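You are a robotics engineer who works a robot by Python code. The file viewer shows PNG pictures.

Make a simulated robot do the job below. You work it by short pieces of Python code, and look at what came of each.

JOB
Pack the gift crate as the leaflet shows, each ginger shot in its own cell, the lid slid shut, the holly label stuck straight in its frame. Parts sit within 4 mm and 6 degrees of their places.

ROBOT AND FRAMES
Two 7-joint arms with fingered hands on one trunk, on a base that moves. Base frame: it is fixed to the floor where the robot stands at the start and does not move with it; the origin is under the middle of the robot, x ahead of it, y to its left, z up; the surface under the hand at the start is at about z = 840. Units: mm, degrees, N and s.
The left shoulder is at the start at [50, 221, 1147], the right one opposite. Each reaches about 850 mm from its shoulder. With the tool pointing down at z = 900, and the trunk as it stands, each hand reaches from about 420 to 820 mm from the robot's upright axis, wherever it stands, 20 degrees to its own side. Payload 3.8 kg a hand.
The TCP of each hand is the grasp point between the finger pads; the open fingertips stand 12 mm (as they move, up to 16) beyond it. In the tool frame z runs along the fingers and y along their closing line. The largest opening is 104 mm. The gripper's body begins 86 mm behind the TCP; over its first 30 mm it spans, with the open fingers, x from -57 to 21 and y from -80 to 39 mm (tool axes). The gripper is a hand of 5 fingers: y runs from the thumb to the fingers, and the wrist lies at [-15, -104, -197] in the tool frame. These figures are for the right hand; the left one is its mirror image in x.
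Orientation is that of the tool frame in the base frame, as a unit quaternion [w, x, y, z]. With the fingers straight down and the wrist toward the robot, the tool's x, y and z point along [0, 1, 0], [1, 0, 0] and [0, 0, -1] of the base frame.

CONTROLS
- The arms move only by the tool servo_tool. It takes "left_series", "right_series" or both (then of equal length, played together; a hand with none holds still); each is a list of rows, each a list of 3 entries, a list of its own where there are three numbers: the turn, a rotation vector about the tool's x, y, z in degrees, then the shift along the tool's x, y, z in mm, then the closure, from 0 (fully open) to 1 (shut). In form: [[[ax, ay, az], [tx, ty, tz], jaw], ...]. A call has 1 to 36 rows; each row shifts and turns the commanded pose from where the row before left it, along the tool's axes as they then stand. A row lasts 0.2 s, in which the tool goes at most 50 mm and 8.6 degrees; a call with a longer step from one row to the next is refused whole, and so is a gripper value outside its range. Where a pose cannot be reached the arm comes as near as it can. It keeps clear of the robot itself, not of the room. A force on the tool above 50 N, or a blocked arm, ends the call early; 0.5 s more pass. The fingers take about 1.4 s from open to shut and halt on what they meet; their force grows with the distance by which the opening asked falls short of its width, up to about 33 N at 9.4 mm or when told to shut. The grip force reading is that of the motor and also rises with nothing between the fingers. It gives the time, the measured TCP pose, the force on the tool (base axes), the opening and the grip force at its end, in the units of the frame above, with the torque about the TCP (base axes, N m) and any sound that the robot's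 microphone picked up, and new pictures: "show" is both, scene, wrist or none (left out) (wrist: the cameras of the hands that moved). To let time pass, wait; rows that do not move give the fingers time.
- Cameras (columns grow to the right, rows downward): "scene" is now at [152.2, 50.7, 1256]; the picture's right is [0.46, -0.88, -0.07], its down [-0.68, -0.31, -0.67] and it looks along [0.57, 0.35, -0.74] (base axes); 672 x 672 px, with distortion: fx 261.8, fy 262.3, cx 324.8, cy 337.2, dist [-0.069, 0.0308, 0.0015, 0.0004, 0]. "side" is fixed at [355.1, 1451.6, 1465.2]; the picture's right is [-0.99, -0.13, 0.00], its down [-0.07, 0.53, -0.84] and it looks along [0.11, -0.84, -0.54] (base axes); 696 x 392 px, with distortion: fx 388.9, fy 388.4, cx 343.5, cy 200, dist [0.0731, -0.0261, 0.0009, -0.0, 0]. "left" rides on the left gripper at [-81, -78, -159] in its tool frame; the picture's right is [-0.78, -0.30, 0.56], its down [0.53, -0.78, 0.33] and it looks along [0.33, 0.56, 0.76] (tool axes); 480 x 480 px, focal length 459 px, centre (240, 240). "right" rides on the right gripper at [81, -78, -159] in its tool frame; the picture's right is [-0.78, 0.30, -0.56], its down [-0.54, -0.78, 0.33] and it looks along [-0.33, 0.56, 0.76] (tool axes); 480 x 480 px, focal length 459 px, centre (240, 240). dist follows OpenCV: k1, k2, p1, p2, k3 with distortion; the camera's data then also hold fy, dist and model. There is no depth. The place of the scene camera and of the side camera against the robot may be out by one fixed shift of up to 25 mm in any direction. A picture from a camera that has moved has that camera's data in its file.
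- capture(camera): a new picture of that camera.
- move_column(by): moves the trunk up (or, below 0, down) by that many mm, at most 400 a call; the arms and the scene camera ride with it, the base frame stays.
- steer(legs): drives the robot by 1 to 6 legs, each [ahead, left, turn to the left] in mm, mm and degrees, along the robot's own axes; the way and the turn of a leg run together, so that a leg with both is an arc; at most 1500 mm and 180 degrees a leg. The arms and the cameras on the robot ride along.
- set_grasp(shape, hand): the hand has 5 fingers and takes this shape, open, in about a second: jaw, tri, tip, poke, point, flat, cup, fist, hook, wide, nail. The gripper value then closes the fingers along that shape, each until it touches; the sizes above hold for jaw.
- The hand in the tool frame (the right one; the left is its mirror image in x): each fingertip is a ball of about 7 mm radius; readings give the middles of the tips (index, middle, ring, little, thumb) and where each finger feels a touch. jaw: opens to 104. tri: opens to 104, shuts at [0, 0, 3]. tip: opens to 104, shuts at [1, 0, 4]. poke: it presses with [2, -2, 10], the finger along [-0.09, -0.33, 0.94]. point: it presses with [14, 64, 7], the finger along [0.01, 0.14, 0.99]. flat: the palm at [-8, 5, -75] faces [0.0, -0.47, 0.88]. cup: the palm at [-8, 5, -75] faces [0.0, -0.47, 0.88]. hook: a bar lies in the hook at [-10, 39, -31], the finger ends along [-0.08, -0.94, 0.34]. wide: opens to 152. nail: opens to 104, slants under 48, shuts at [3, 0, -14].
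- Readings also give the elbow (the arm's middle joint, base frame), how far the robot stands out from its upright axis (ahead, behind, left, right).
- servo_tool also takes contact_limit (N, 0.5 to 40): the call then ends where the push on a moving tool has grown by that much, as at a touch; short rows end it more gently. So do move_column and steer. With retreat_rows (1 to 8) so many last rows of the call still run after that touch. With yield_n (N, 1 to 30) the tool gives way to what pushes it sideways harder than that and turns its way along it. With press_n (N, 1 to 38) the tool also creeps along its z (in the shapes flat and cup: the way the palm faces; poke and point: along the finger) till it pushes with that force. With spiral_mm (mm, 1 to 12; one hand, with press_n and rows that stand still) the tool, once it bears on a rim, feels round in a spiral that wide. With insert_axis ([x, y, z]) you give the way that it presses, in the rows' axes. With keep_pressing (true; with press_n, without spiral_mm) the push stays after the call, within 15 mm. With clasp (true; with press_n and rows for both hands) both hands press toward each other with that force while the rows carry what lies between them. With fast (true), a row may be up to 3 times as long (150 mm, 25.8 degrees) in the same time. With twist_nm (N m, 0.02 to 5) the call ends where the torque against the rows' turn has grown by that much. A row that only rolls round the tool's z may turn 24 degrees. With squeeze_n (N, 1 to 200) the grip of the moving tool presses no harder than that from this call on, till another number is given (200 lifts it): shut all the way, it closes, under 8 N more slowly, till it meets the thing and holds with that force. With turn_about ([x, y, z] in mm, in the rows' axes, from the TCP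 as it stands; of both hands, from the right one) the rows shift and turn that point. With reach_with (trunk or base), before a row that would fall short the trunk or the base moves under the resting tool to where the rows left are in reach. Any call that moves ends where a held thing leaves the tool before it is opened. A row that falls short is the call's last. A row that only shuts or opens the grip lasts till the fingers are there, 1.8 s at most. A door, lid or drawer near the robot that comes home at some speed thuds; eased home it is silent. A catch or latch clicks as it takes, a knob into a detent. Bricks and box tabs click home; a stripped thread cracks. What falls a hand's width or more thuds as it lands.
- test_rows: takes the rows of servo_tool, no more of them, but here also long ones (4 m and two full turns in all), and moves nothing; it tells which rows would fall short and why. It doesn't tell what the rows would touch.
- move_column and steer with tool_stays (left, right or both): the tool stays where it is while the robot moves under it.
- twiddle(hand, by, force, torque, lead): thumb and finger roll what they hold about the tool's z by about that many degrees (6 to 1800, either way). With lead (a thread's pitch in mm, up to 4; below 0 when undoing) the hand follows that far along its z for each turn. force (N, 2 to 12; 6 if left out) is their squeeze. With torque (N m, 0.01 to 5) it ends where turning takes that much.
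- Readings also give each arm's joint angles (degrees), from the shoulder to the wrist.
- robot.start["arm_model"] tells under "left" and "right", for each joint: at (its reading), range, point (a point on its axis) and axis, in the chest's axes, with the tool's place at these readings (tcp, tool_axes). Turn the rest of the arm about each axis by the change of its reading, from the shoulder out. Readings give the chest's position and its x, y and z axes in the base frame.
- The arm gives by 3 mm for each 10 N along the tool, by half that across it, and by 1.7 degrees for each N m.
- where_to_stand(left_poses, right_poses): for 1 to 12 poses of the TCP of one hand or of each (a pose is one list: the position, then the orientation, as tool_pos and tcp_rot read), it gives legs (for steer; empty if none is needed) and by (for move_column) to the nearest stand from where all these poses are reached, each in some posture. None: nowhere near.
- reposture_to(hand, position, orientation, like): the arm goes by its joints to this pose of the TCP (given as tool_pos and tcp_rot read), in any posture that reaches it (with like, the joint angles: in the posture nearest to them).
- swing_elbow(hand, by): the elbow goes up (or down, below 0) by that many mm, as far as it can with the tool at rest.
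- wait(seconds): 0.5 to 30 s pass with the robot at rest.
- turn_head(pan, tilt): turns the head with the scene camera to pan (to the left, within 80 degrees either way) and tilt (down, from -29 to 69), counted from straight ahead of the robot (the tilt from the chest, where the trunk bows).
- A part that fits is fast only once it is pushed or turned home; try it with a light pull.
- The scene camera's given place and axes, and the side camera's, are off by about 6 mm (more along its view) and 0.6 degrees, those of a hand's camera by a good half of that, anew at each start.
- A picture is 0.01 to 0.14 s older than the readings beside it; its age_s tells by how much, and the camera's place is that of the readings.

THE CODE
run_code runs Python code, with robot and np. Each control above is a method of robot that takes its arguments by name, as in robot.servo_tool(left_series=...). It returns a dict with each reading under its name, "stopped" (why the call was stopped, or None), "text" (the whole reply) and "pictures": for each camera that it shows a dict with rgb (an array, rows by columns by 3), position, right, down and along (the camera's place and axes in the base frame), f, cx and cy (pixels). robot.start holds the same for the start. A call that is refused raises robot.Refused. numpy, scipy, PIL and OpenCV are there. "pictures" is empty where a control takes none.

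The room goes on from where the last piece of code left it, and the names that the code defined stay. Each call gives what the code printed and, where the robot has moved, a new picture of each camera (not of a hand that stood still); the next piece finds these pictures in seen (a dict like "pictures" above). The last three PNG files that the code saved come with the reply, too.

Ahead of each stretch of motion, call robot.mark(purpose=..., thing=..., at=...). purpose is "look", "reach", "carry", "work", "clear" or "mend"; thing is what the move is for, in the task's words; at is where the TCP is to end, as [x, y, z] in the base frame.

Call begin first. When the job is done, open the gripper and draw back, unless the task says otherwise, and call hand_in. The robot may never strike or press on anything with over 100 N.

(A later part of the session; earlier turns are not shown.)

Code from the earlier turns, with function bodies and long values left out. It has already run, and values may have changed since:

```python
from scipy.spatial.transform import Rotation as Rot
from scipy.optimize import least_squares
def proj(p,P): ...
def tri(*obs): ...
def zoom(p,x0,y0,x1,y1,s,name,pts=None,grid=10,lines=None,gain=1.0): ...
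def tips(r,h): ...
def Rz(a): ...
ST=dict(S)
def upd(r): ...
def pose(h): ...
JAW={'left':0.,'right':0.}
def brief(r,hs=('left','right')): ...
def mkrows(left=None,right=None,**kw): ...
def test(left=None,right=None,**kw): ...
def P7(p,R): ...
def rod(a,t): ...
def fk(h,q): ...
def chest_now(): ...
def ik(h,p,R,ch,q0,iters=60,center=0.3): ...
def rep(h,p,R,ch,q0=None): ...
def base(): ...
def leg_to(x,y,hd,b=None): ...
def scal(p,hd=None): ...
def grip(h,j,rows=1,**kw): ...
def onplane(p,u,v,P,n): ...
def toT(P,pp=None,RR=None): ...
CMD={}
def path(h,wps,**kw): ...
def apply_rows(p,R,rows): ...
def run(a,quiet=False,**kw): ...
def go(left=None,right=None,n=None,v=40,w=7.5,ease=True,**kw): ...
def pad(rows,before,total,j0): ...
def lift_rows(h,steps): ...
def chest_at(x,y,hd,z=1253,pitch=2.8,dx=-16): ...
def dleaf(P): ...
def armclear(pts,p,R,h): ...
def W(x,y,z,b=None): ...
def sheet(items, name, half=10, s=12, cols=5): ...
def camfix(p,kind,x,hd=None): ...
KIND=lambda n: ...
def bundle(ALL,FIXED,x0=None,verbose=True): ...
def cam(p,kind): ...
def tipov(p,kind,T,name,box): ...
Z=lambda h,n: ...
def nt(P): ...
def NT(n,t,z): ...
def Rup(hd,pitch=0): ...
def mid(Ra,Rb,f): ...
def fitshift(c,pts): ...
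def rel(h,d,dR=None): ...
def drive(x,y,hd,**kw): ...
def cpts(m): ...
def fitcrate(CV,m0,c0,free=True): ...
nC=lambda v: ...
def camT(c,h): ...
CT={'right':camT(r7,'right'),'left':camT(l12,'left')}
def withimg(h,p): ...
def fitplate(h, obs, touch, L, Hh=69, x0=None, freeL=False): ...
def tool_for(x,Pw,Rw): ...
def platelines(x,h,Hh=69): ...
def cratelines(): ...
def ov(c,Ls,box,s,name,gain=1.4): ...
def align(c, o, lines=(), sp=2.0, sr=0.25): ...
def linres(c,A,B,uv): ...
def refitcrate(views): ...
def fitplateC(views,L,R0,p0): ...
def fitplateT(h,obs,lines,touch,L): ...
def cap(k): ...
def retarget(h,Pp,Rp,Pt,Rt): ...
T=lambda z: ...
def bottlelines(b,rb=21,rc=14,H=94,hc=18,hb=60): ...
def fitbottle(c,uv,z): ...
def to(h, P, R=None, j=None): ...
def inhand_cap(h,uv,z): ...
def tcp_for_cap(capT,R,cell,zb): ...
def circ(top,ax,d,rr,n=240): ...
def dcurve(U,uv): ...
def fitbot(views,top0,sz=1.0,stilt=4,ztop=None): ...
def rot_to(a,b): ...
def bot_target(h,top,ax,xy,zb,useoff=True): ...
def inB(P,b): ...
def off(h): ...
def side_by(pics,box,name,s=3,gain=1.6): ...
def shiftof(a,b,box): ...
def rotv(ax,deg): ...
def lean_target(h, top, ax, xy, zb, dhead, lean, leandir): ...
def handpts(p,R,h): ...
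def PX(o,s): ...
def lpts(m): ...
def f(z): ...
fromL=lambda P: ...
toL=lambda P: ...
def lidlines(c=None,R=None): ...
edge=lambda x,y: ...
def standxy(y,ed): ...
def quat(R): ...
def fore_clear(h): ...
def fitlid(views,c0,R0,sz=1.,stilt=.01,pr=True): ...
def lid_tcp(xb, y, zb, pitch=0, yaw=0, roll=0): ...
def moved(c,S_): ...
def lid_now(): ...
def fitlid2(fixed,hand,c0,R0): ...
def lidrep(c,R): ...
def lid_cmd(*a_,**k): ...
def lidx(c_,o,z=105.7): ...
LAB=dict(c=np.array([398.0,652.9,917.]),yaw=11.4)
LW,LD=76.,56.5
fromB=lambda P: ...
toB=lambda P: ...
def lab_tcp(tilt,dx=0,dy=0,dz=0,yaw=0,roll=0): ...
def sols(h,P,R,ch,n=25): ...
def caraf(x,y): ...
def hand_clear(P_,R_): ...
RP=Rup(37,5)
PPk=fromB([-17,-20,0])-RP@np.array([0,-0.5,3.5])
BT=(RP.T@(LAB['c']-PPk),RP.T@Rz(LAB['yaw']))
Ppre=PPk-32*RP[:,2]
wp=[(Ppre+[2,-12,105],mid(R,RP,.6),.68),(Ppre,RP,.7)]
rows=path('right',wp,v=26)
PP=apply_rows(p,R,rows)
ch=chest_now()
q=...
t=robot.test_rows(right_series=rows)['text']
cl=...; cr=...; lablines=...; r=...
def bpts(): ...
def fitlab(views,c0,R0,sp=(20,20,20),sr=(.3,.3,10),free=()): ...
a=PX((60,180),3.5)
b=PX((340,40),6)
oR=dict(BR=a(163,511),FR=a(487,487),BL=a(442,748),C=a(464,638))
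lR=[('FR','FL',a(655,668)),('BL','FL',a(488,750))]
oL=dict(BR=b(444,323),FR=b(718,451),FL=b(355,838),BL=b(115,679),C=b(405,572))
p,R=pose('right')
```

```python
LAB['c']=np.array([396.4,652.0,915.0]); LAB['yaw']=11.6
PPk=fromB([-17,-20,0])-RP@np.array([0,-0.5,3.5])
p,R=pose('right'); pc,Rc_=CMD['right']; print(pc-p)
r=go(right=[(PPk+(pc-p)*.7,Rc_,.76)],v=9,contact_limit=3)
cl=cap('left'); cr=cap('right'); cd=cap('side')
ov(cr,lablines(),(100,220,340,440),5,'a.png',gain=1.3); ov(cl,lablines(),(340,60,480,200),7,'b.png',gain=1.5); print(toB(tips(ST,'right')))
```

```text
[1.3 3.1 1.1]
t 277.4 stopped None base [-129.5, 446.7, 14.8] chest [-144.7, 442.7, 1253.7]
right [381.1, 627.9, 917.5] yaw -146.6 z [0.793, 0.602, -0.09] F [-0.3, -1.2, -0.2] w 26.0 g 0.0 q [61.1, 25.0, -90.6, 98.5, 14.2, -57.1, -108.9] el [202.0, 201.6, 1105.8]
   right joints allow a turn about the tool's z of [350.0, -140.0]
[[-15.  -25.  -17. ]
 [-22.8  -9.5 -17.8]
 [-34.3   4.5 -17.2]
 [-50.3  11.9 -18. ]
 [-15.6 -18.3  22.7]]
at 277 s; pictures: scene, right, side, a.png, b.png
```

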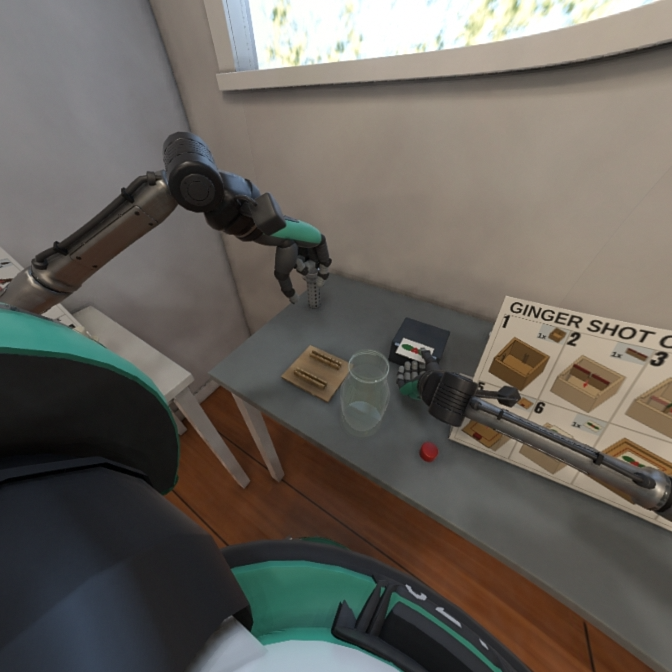

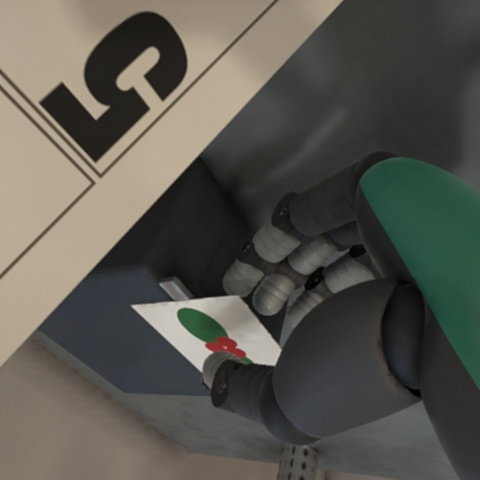

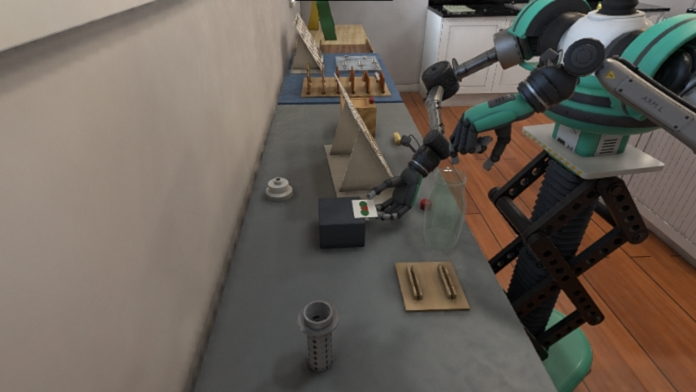

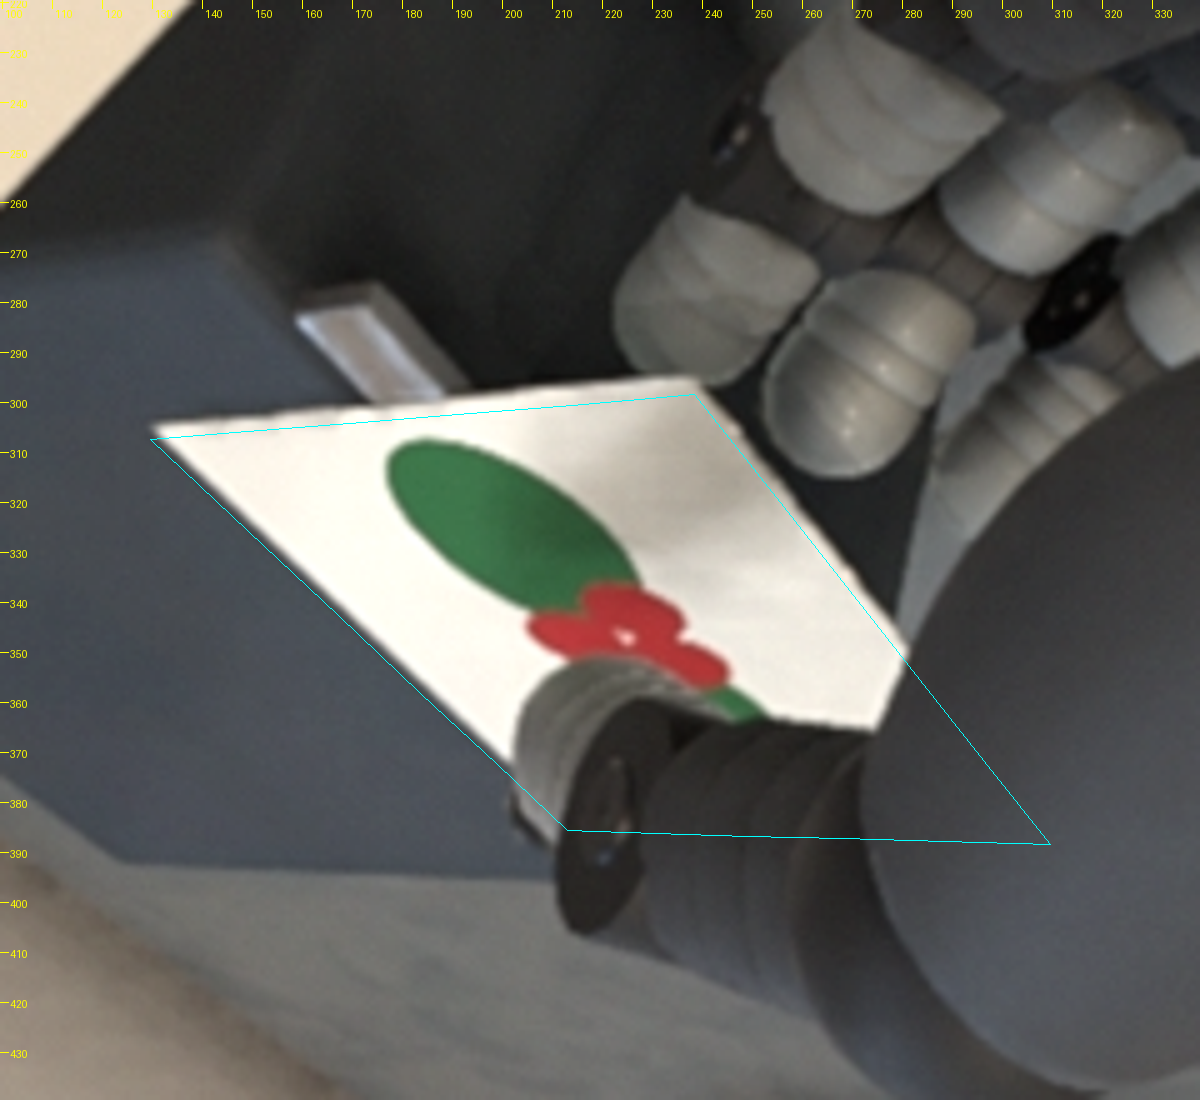

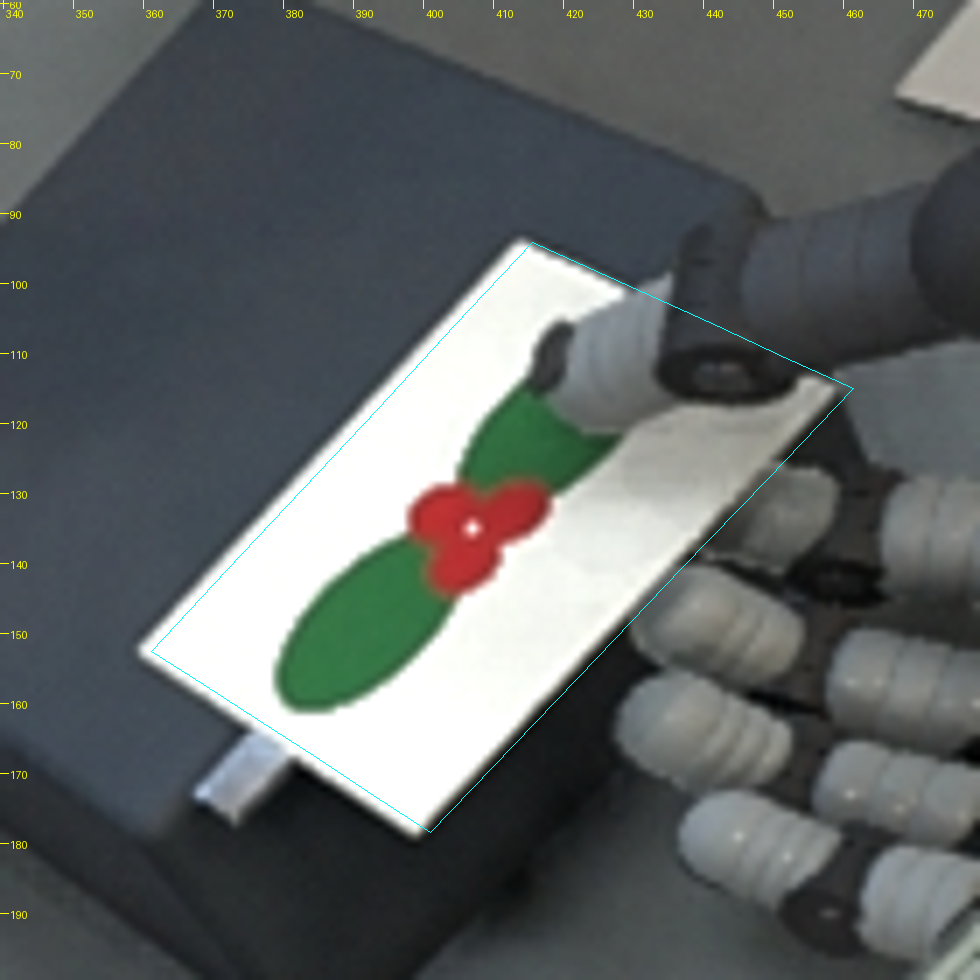

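```python
r=go(right=[rel('right',[0,0,-3.2])+(.86,)],v=1.7,ease=False)
print(toB(tips(ST,'right'))[[0,1,4]])
grip('right',1.0,squeeze_n=7)
cl=cap('left'); cr=cap('right'); crP1=cr; clP1=cl
ov(cr,lablines(),(100,220,340,440),5,'a.png',gain=1.3); ov(cl,lablines(),(340,60,480,200),7,'b.png',gain=1.5); print(toB(tips(ST,'right')))
```

```text
t 278.4 stopped None base [-129.5, 446.7, 14.8] chest [-144.7, 442.6, 1253.7]
right [381.6, 627.8, 914.5] yaw -147.4 z [0.794, 0.601, -0.09] F [0.3, 0.3, 0.1] w 18.1 g 0.1 q [60.8, 24.8, -90.7, 98.0, 13.9, -56.7, -108.8] el [200.1, 204.8, 1104.7]
   right joints allow a turn about the tool's z of [350.0, -140.0]
[[-14.7 -24.8 -15.8]
 [-21.5  -9.3 -16.7]
 [-15.7 -19.2  14.6]]
t 279.8 stopped None base [-129.4, 446.7, 14.8] chest [-144.6, 442.8, 1253.8]
right [381.8, 629.5, 916.1] yaw -147.4 z [0.791, 0.606, -0.087] F [0.7, 1.7, 1.0] w 0.0 g 7.2 q [60.8, 24.8, -90.7, 98.1, 13.9, -56.8, -108.8] el [200.1, 204.8, 1104.7]
   left_mean force [-0.19, -0.03, -0.03]
   right_mean force [0.06, 0.05, 0.5]
   right_touch [[6.2, 0.0, 1.9], [-8.5, 1.5, 1.5], None, None, [1.1, -0.6, 4.0]]
   right joints allow a turn about the tool's z of [350.0, -140.0]
[[5.1, 6.7, 2.6], [-11.5, 5.1, 2.8], [-27.5, 2.7, -0.3], [-42.8, 4.6, -11.9], [0.7, -5.8, 2.8]]
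[[-14.8 -22.8  -5.8]
 [-21.7  -7.7  -4.1]
 [-31.3   5.4  -1.4]
 [-48.5  14.1  -2.1]
 [-15.5 -18.3   6.6]]
at 280 s; pictures: scene, right, side, a.png, b.png
```

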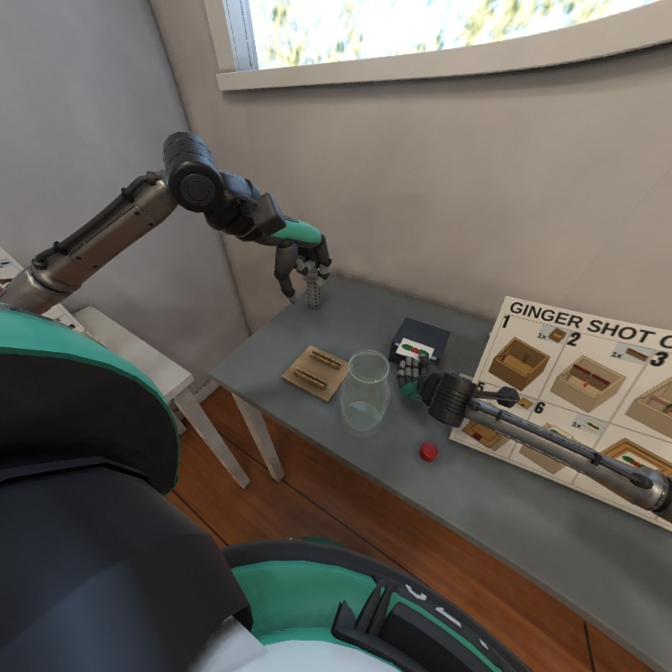

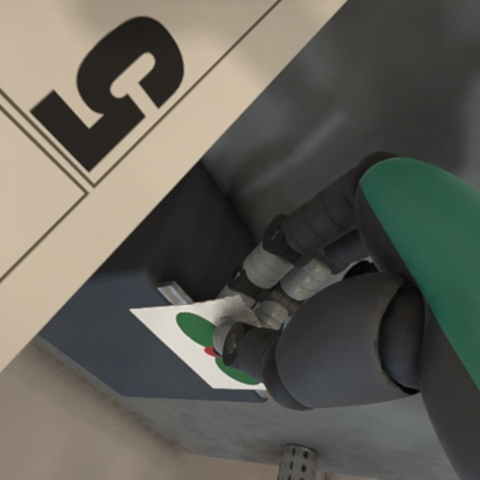

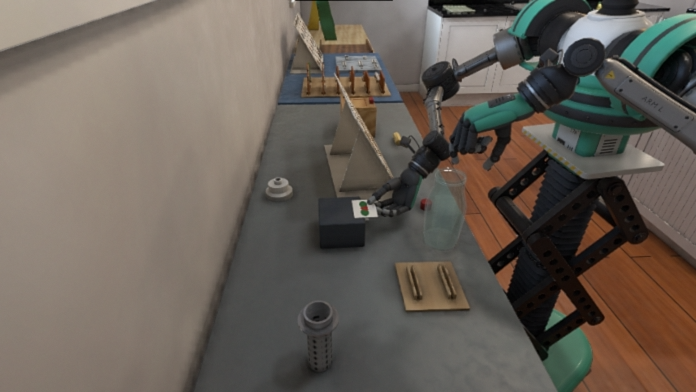

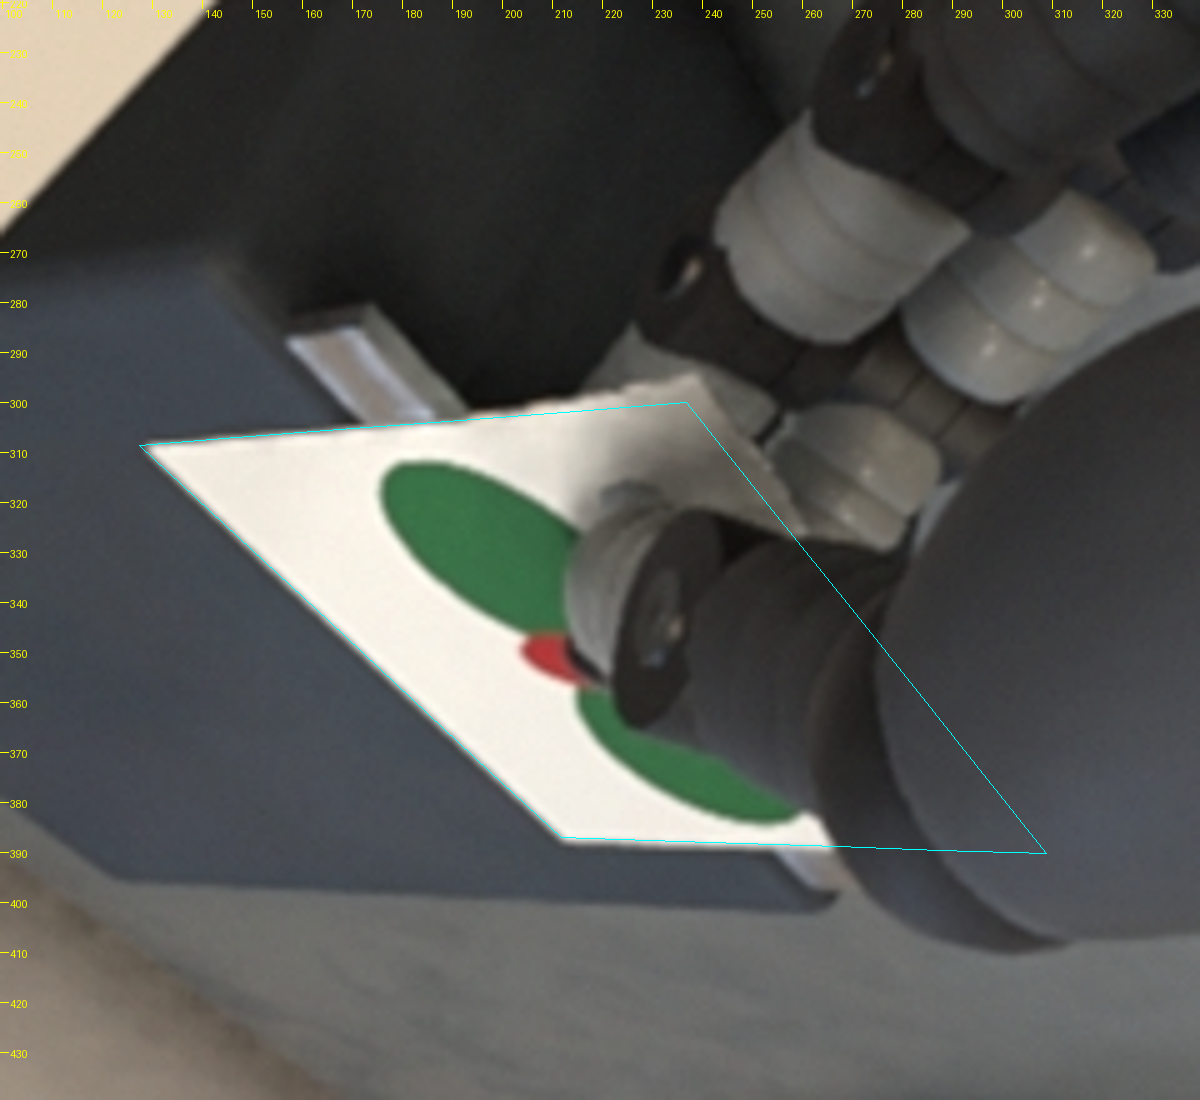

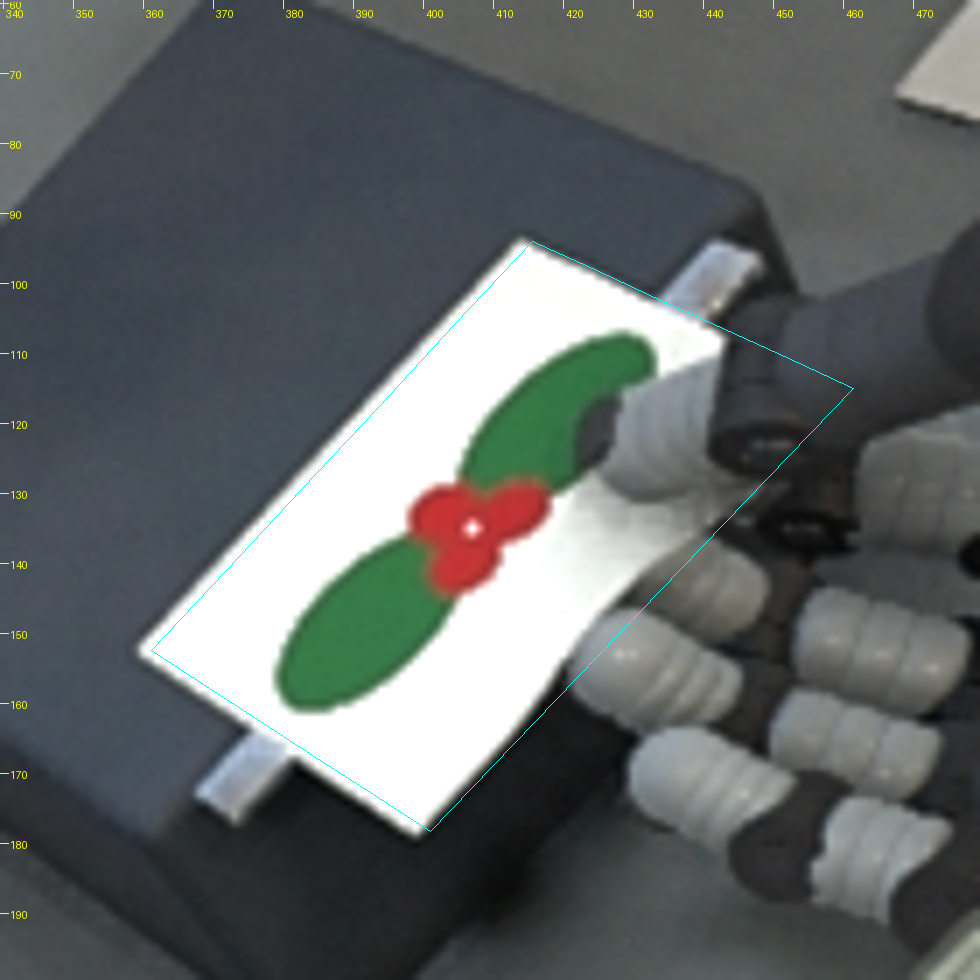

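```python
pP,RP0=CMD['right']; pin=pP+RP0@np.array([0,0,3.]); J=JAW['right']
def peel(dx,dz,tilt):
    dR=rotv(Rz(LAB['yaw'])@np.array([0,1,0.]),tilt) if tilt else np.eye(3)
    return pin+Rz(LAB['yaw'])@np.array([dx,0,dz])+dR@(pP-pin),dR@RP0,J
robot.mark(purpose='work',thing='holly label',at=peel(11,50,35)[0].tolist())
for w_ in (peel(1,5,8),peel(3,11,18),peel(6,19,28),peel(11,32,35),peel(8,55,35)): print(w_[0],hand_clear(w_[0],w_[1]))
r=go(right=[peel(1,5,7),peel(3,11,15),peel(6,19,23)],v=3.5,w=4,ease=False,contact_limit=8)
cl=cap('left'); cr=cap('right'); cd=cap('side')
ov(cr,lablines(),(80,200,340,440),4.5,'a.png',gain=1.3); ov(cl,lablines(),(340,60,480,200),7,'b.png',gain=1.5); zoom(cd,335,150,435,240,9,'c.png')
```

```text
[382.9 629.3 917.7] {'carafe': 36, 'leaf': 44, 'low': 873}
[385.  629.7 924.2] {'carafe': 38, 'leaf': 34, 'low': 885}
[388.2 630.3 932.6] {'carafe': 42, 'leaf': 20, 'low': 900}
[393.3 631.4 945.9] {'carafe': 50, 'leaf': 10, 'low': 919}
[390.3 630.8 968.9] {'carafe': 47, 'leaf': 24, 'low': 942}
t 282.3 stopped None base [-129.5, 446.7, 14.8] chest [-144.6, 442.7, 1253.7]
right [386.5, 630.0, 932.7] yaw -164.3 z [0.691, 0.584, -0.426] F [0.5, -0.7, 0.1] w 0.0 g 7.2 q [68.8, 23.0, -84.1, 91.9, 52.5, -62.2, -125.9] el [226.5, 218.9, 1140.5]
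   right_touch [[7.0, 1.2, 3.4], [-8.5, -0.7, 3.2], None, None, [1.0, -0.2, 3.8]]
   right joints allow a turn about the tool's z of [160.0, -140.0]
at 282 s; pictures: scene, right, side, a.png, b.png, c.png
```

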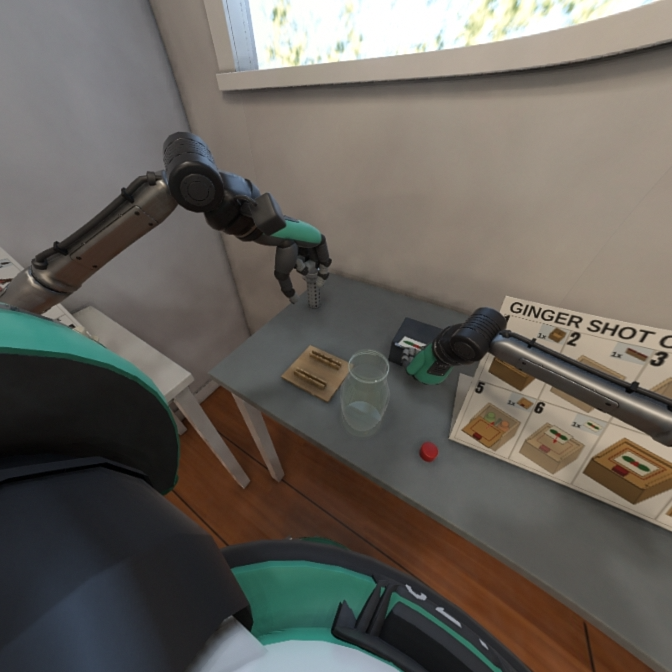

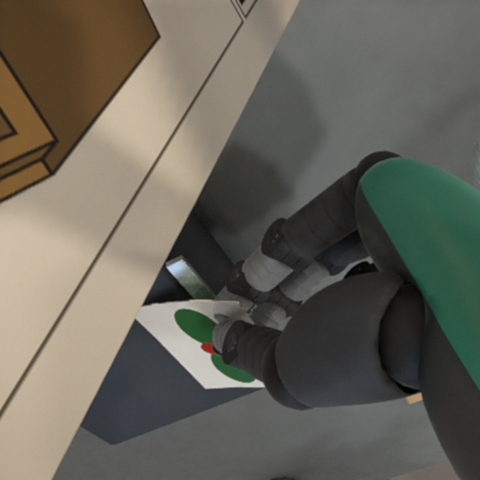

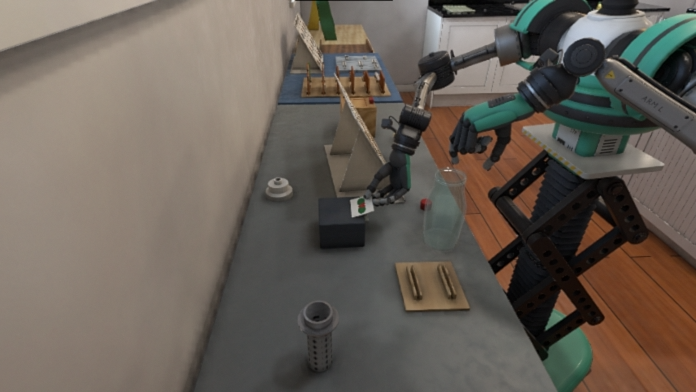

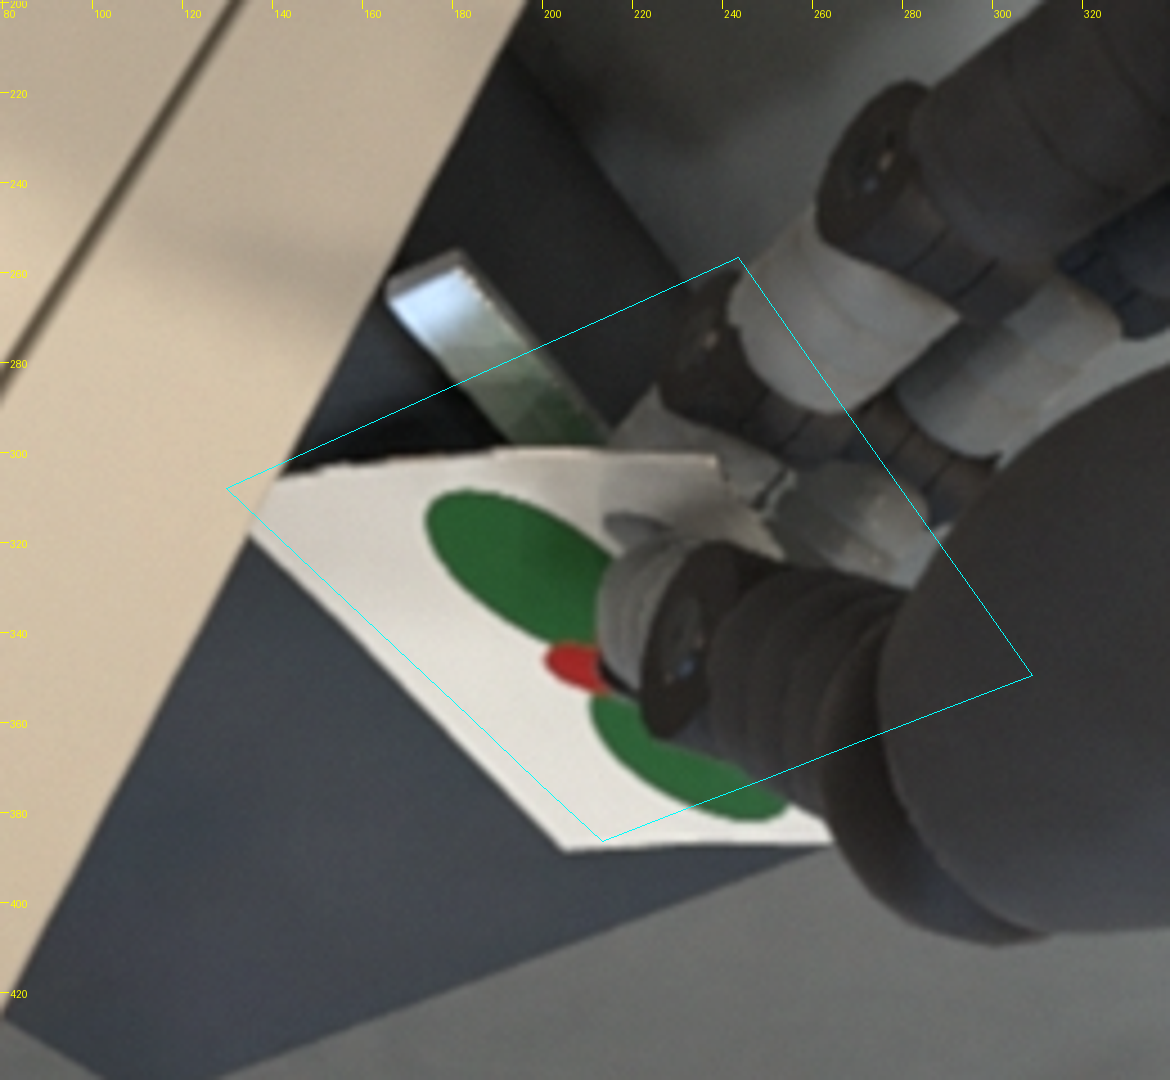

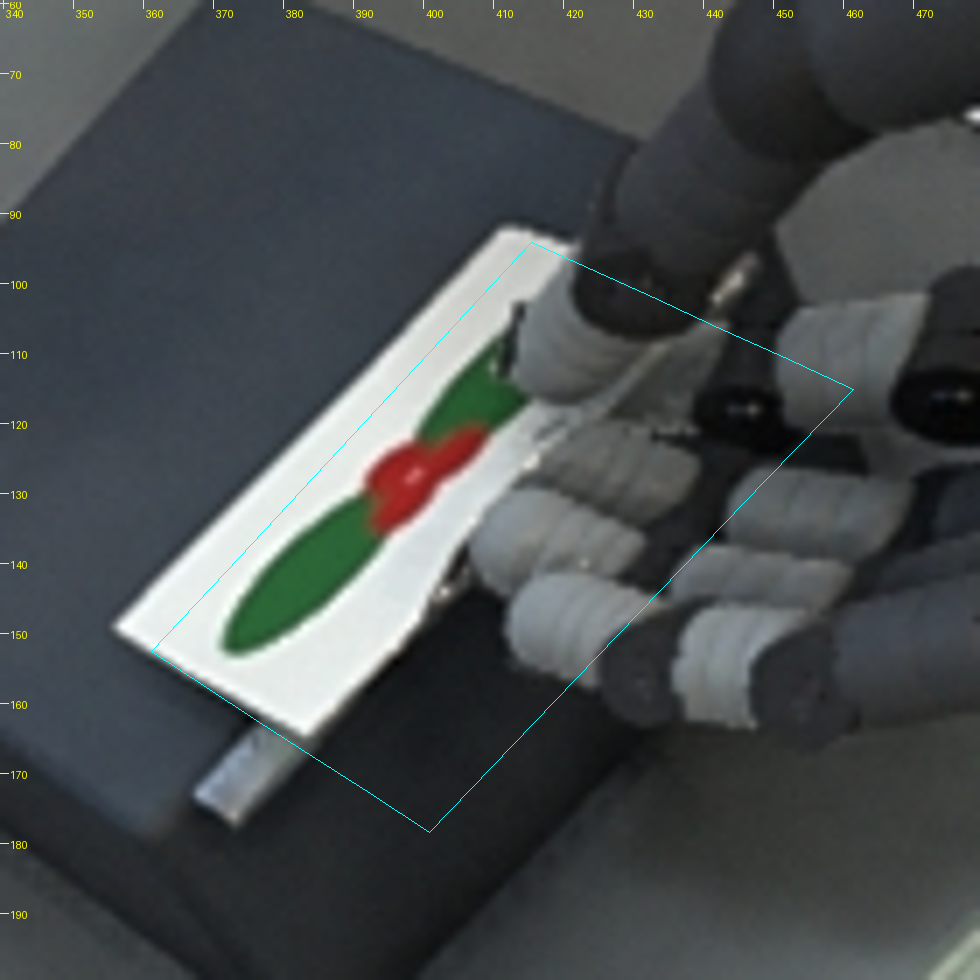

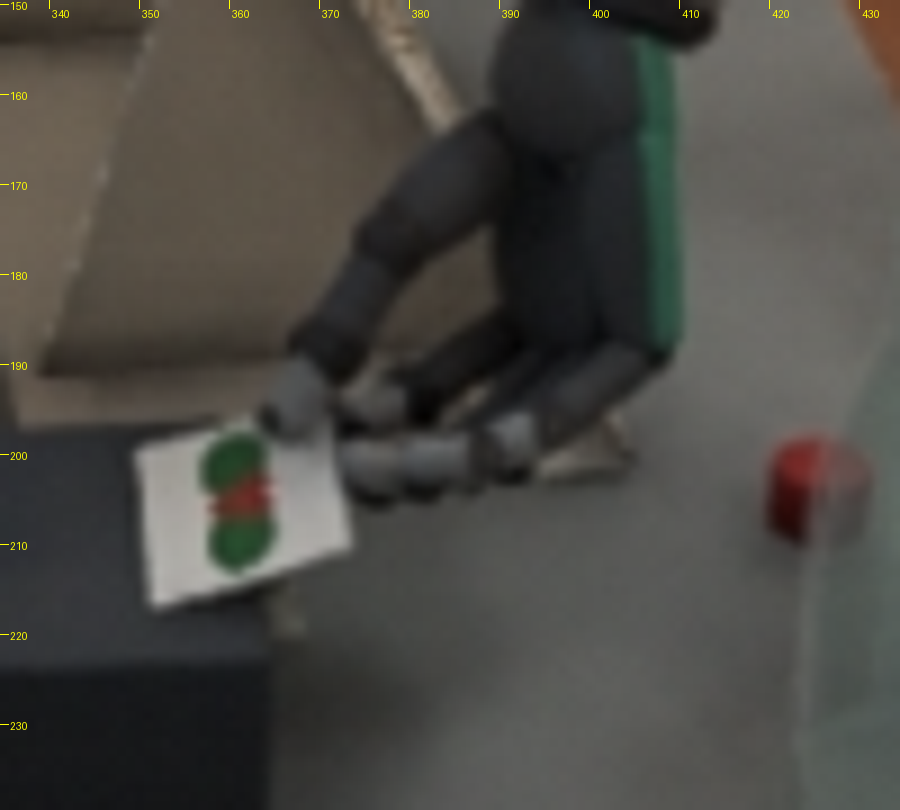

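```python
p,R=CMD['right']; J=JAW['right']
robot.mark(purpose='carry',thing='holly label',at=lab_tcp(40)[0].tolist())
wp=[(p+[-6,0,35],R,J),(p+[-25,-8,120],R,J),(np.array([345,545,1125.]),R,J)]
rows=path('right',wp,v=24); PP=apply_rows(p,R,rows)
print([tuple(hand_clear(*x).values()) for x in PP])
t=robot.test_rows(right_series=rows)['text']; print(t[:60])
if t.startswith('every') and min(min(hand_clear(*x)['carafe'],hand_clear(*x)['leaf']) for x in PP)>20:
    r=run({'right_series':rows[:2]})
    cl=cap('left'); cr=cap('right'); crP2=cr; clP2=cl
    zoom(cr,100,260,300,420,6,'a.png',gain=1.3); zoom(cl,330,40,480,190,7,'b.png',gain=1.5)
```

```text
[(38, 39, 913), (35, 52, 934), (31, 58, 958), (29, 67, 985), (35, 74, 1010), (43, 77, 1032), (58, 75, 1051), (77, 69, 1067), (95, 67, 1080), (111, 70, 1089)]
every row is in reach
right fingertips at the last pose, as 
t 283.2 stopped None base [-129.5, 446.7, 14.8] chest [-144.9, 442.7, 1253.7]
right [382.1, 629.3, 970.7] yaw -164.0 z [0.69, 0.583, -0.428] F [0.4, -0.4, 0.0] w 0.0 g 6.7 q [71.5, 23.9, -82.1, 95.7, 54.9, -66.5, -124.8] el [227.2, 213.3, 1157.1]
   right_touch [[7.4, 1.6, 4.1], [-7.5, 0.2, 2.7], None, None, [0.3, -0.1, 2.9]]
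   right joints allow a turn about the tool's z of [160.0, -140.0]
at 283 s; pictures: scene, right, side, a.png, b.png
```

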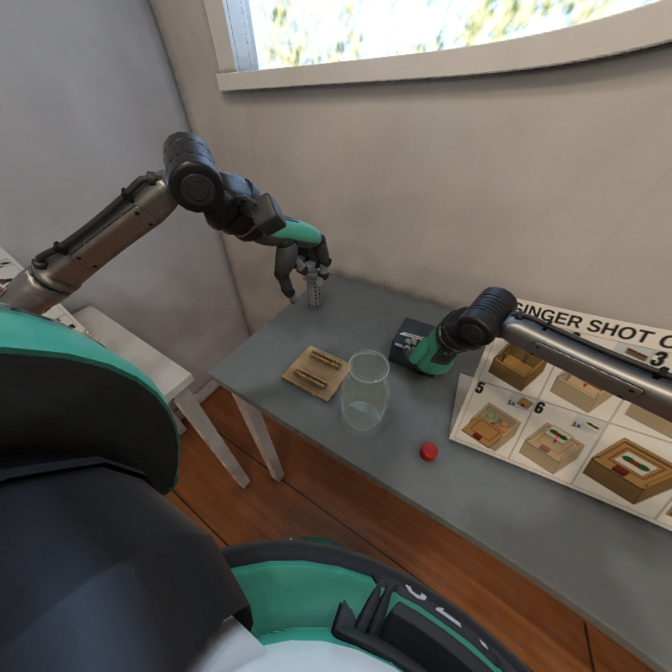

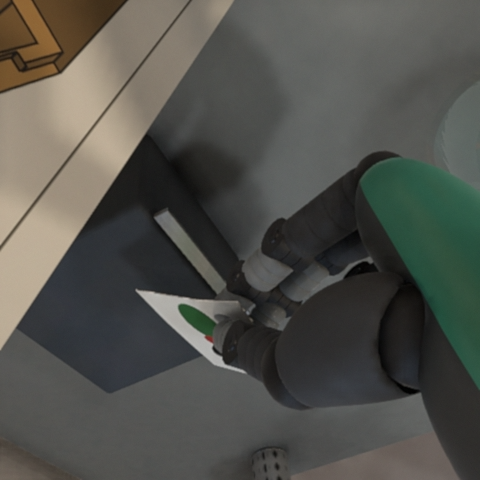

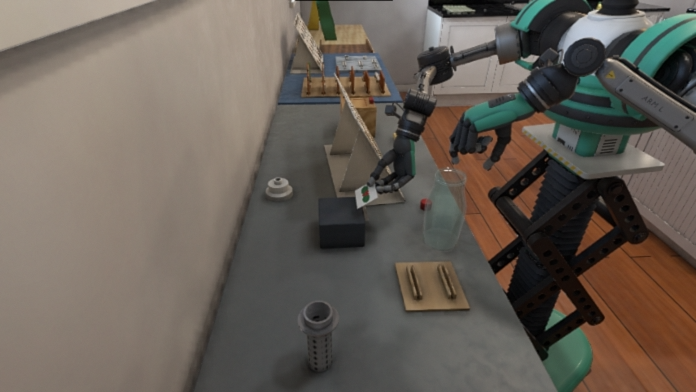

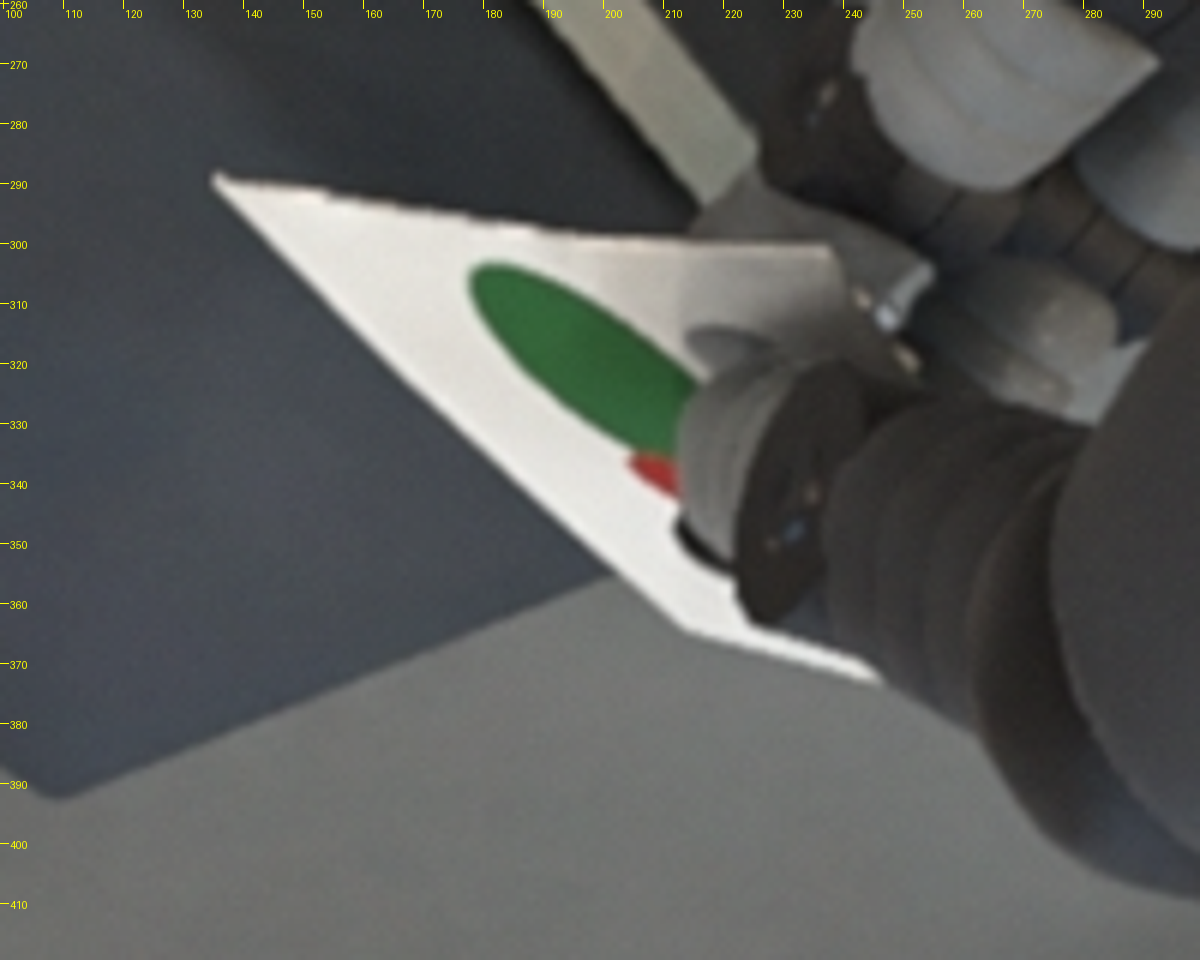

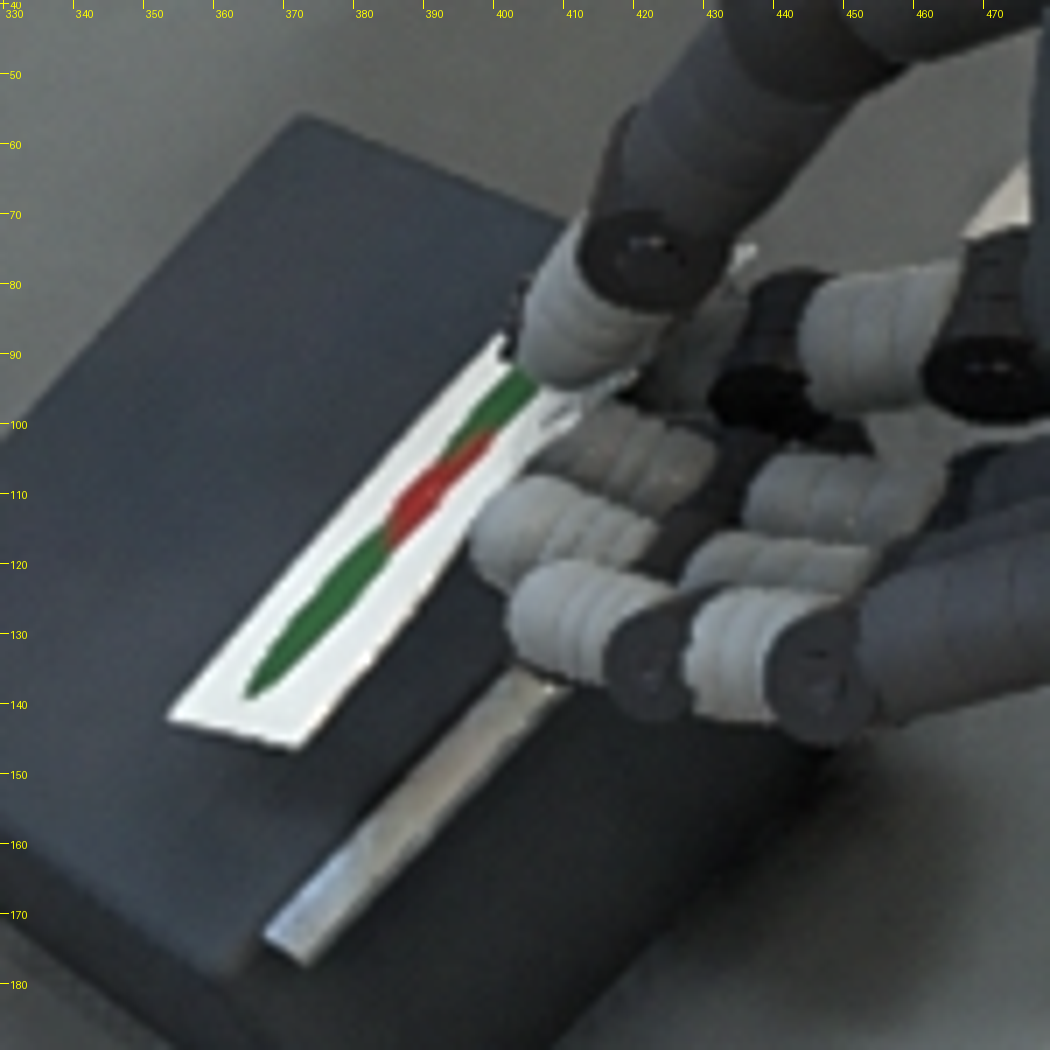

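```python
a=PX((100,260),6); b=PX((330,40),7); p,R=pose('right')
oR=dict(BR=a(210,178),FR=a(832,246),BL=a(683,631)); lR=[('BL','FL',a(880,685))]
oL=dict(BL=b(165,720),FL=b(301,751),FR=b(755,247)); lL=[('BL','BR',b(500,335))]
cA,RA=fitlab([(cr,oR,lR,1.),(cl,oL,lL,1.)],p+R@BT[0],R@BT[1],sr=(20,20,20))
print('ypr',Rot.from_matrix(RA).as_euler('ZYX',degrees=True),'pinch in label',(p+R@[0,0,3]-cA)@RA)
print(tri((cr,*oR['BL']),(cl,*oL['BL'])),cA+RA@bpts()['BL'])
BT0=BT; BT=(R.T@(cA-p),R.T@RA)
r=run({'right_series':rows[2:]})
cr=cap('right'); side_by([crP2,cr],(100,260,300,420),'a.png',s=3.5,gain=1.3)
```

```text
label fit [-1.04, -0.65, -8.35, -4.23, 8.82, -1.63] res [ 0.8  0.2 -1.4  1.2 -1.1  1.2  0.1  1.3 -0.3  1.4  0.6  2.5  1.  -2.3]
ypr [ 8.7 32.3 -2.7] pinch in label [-19.8 -20.8   3.9]
(array([411.9, 695.3, 937.6]), [0.9, 0.9]) [411.9 694.5 938.1]
t 285.3 stopped None base [-129.5, 446.7, 14.8] chest [-144.4, 440.8, 1254.6]
right [347.6, 543.4, 1124.6] yaw -164.2 z [0.692, 0.583, -0.426] F [-0.3, -0.2, -0.2] w 0.0 g 7.2 q [82.0, 40.0, -69.9, 118.0, 71.7, -82.1, -123.1] el [225.0, 135.6, 1218.9]
   right_touch [[6.1, 0.6, 4.3], [-7.7, 0.4, 2.8], None, None, [0.5, 0.1, 3.0]]
   right joints allow a turn about the tool's z of [170.0, -150.0]
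at 285 s; pictures: scene, right, side, a.png
```

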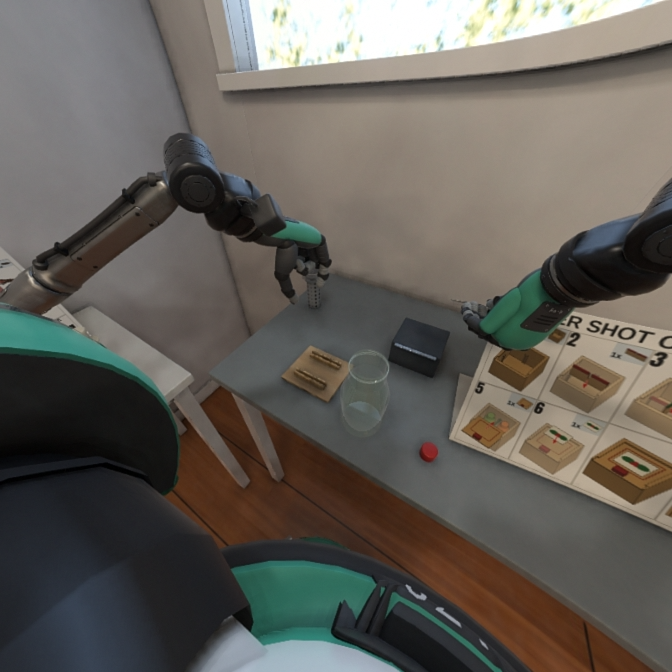

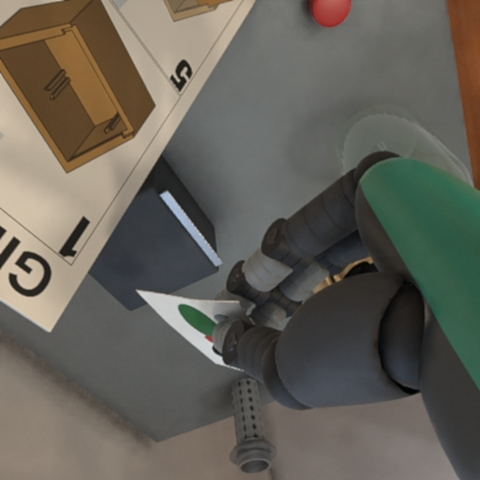

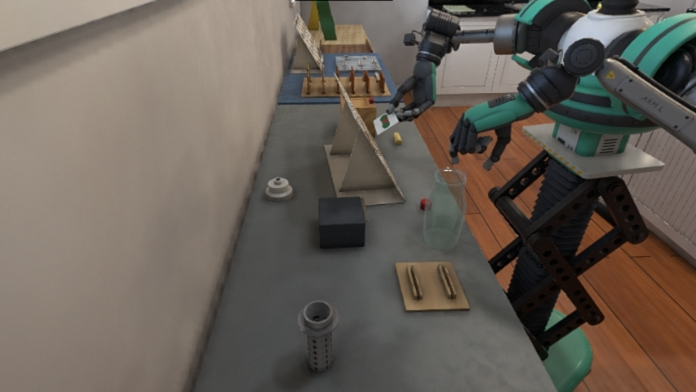

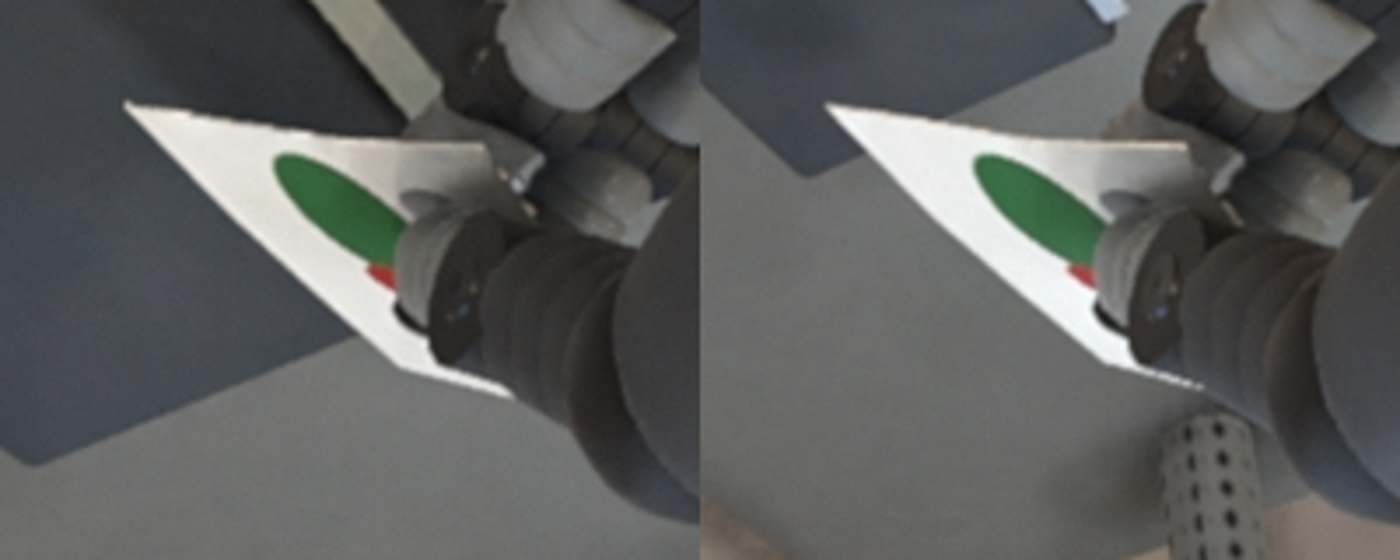

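```python
import inspect
print(base()); print(pose('right')); print(pose('left')); print(BT); print(BT0)
print(ST.keys())
```

```text
[-129.5  446.7   14.8]
(array([ 347.6,  543.4, 1124.6]), array([[ 0.6, -0.4,  0.7],
       [-0.8, -0.1,  0.6],
       [-0.2, -0.9, -0.4]]))
(array([ 194.3,  790. , 1128.2]), array([[ 0.1,  1. ,  0.1],
       [ 1. , -0.1, -0. ],
       [ 0. ,  0.1, -1. ]]))
(array([-9.3,  5.4, 29.9]), array([[ 0.5, -0.9,  0.1],
       [ 0.1, -0. , -1. ],
       [ 0.9,  0.5,  0.1]]))
(array([-10.7,  -2.6,  27.4]), array([[ 0.4, -0.9,  0. ],
       [-0.1, -0. , -1. ],
       [ 0.9,  0.4, -0.1]]))
dict_keys(['stopped', 'text', 'time_s', 'left_tool_pos', 'left_tcp_rot', 'left_wrist_force', 'left_moment', 'left_width', 'left_grasp_force', 'left_shape', 'left_fingertips', 'left_joint angles', 'left_elbow', 'right_tool_pos', 'right_tcp_rot', 'right_wrist_force', 'right_moment', 'right_width', 'right_grasp_force', 'right_shape', 'right_fingertips', 'right_joint angles', 'right_elbow', 'trunk travel left (down, up)', 'robot x, y, heading', 'stands out', 'chest position', 'chest axes', 'head pan, tilt', 'pictures', 'arm_model', "right joints allow a turn about the tool's z of", 'left_mean force', 'right_mean force', 'right_touch', "left joints allow a turn about the tool's z of", 'left_touch', 'heard', 'left_still pressing with', 'stopped in row 3 (right hand)', 'stopped in row 2 (right hand)', 'stopped in row 10 (right hand)', 'stopped in row 9 (left hand)', 'stopped in row 16 (left hand)', 'stopped in row 21 (right hand)', 'stopped in row 9 (right hand)'])
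at 285 s; pictures: none, as the robot has not moved
```

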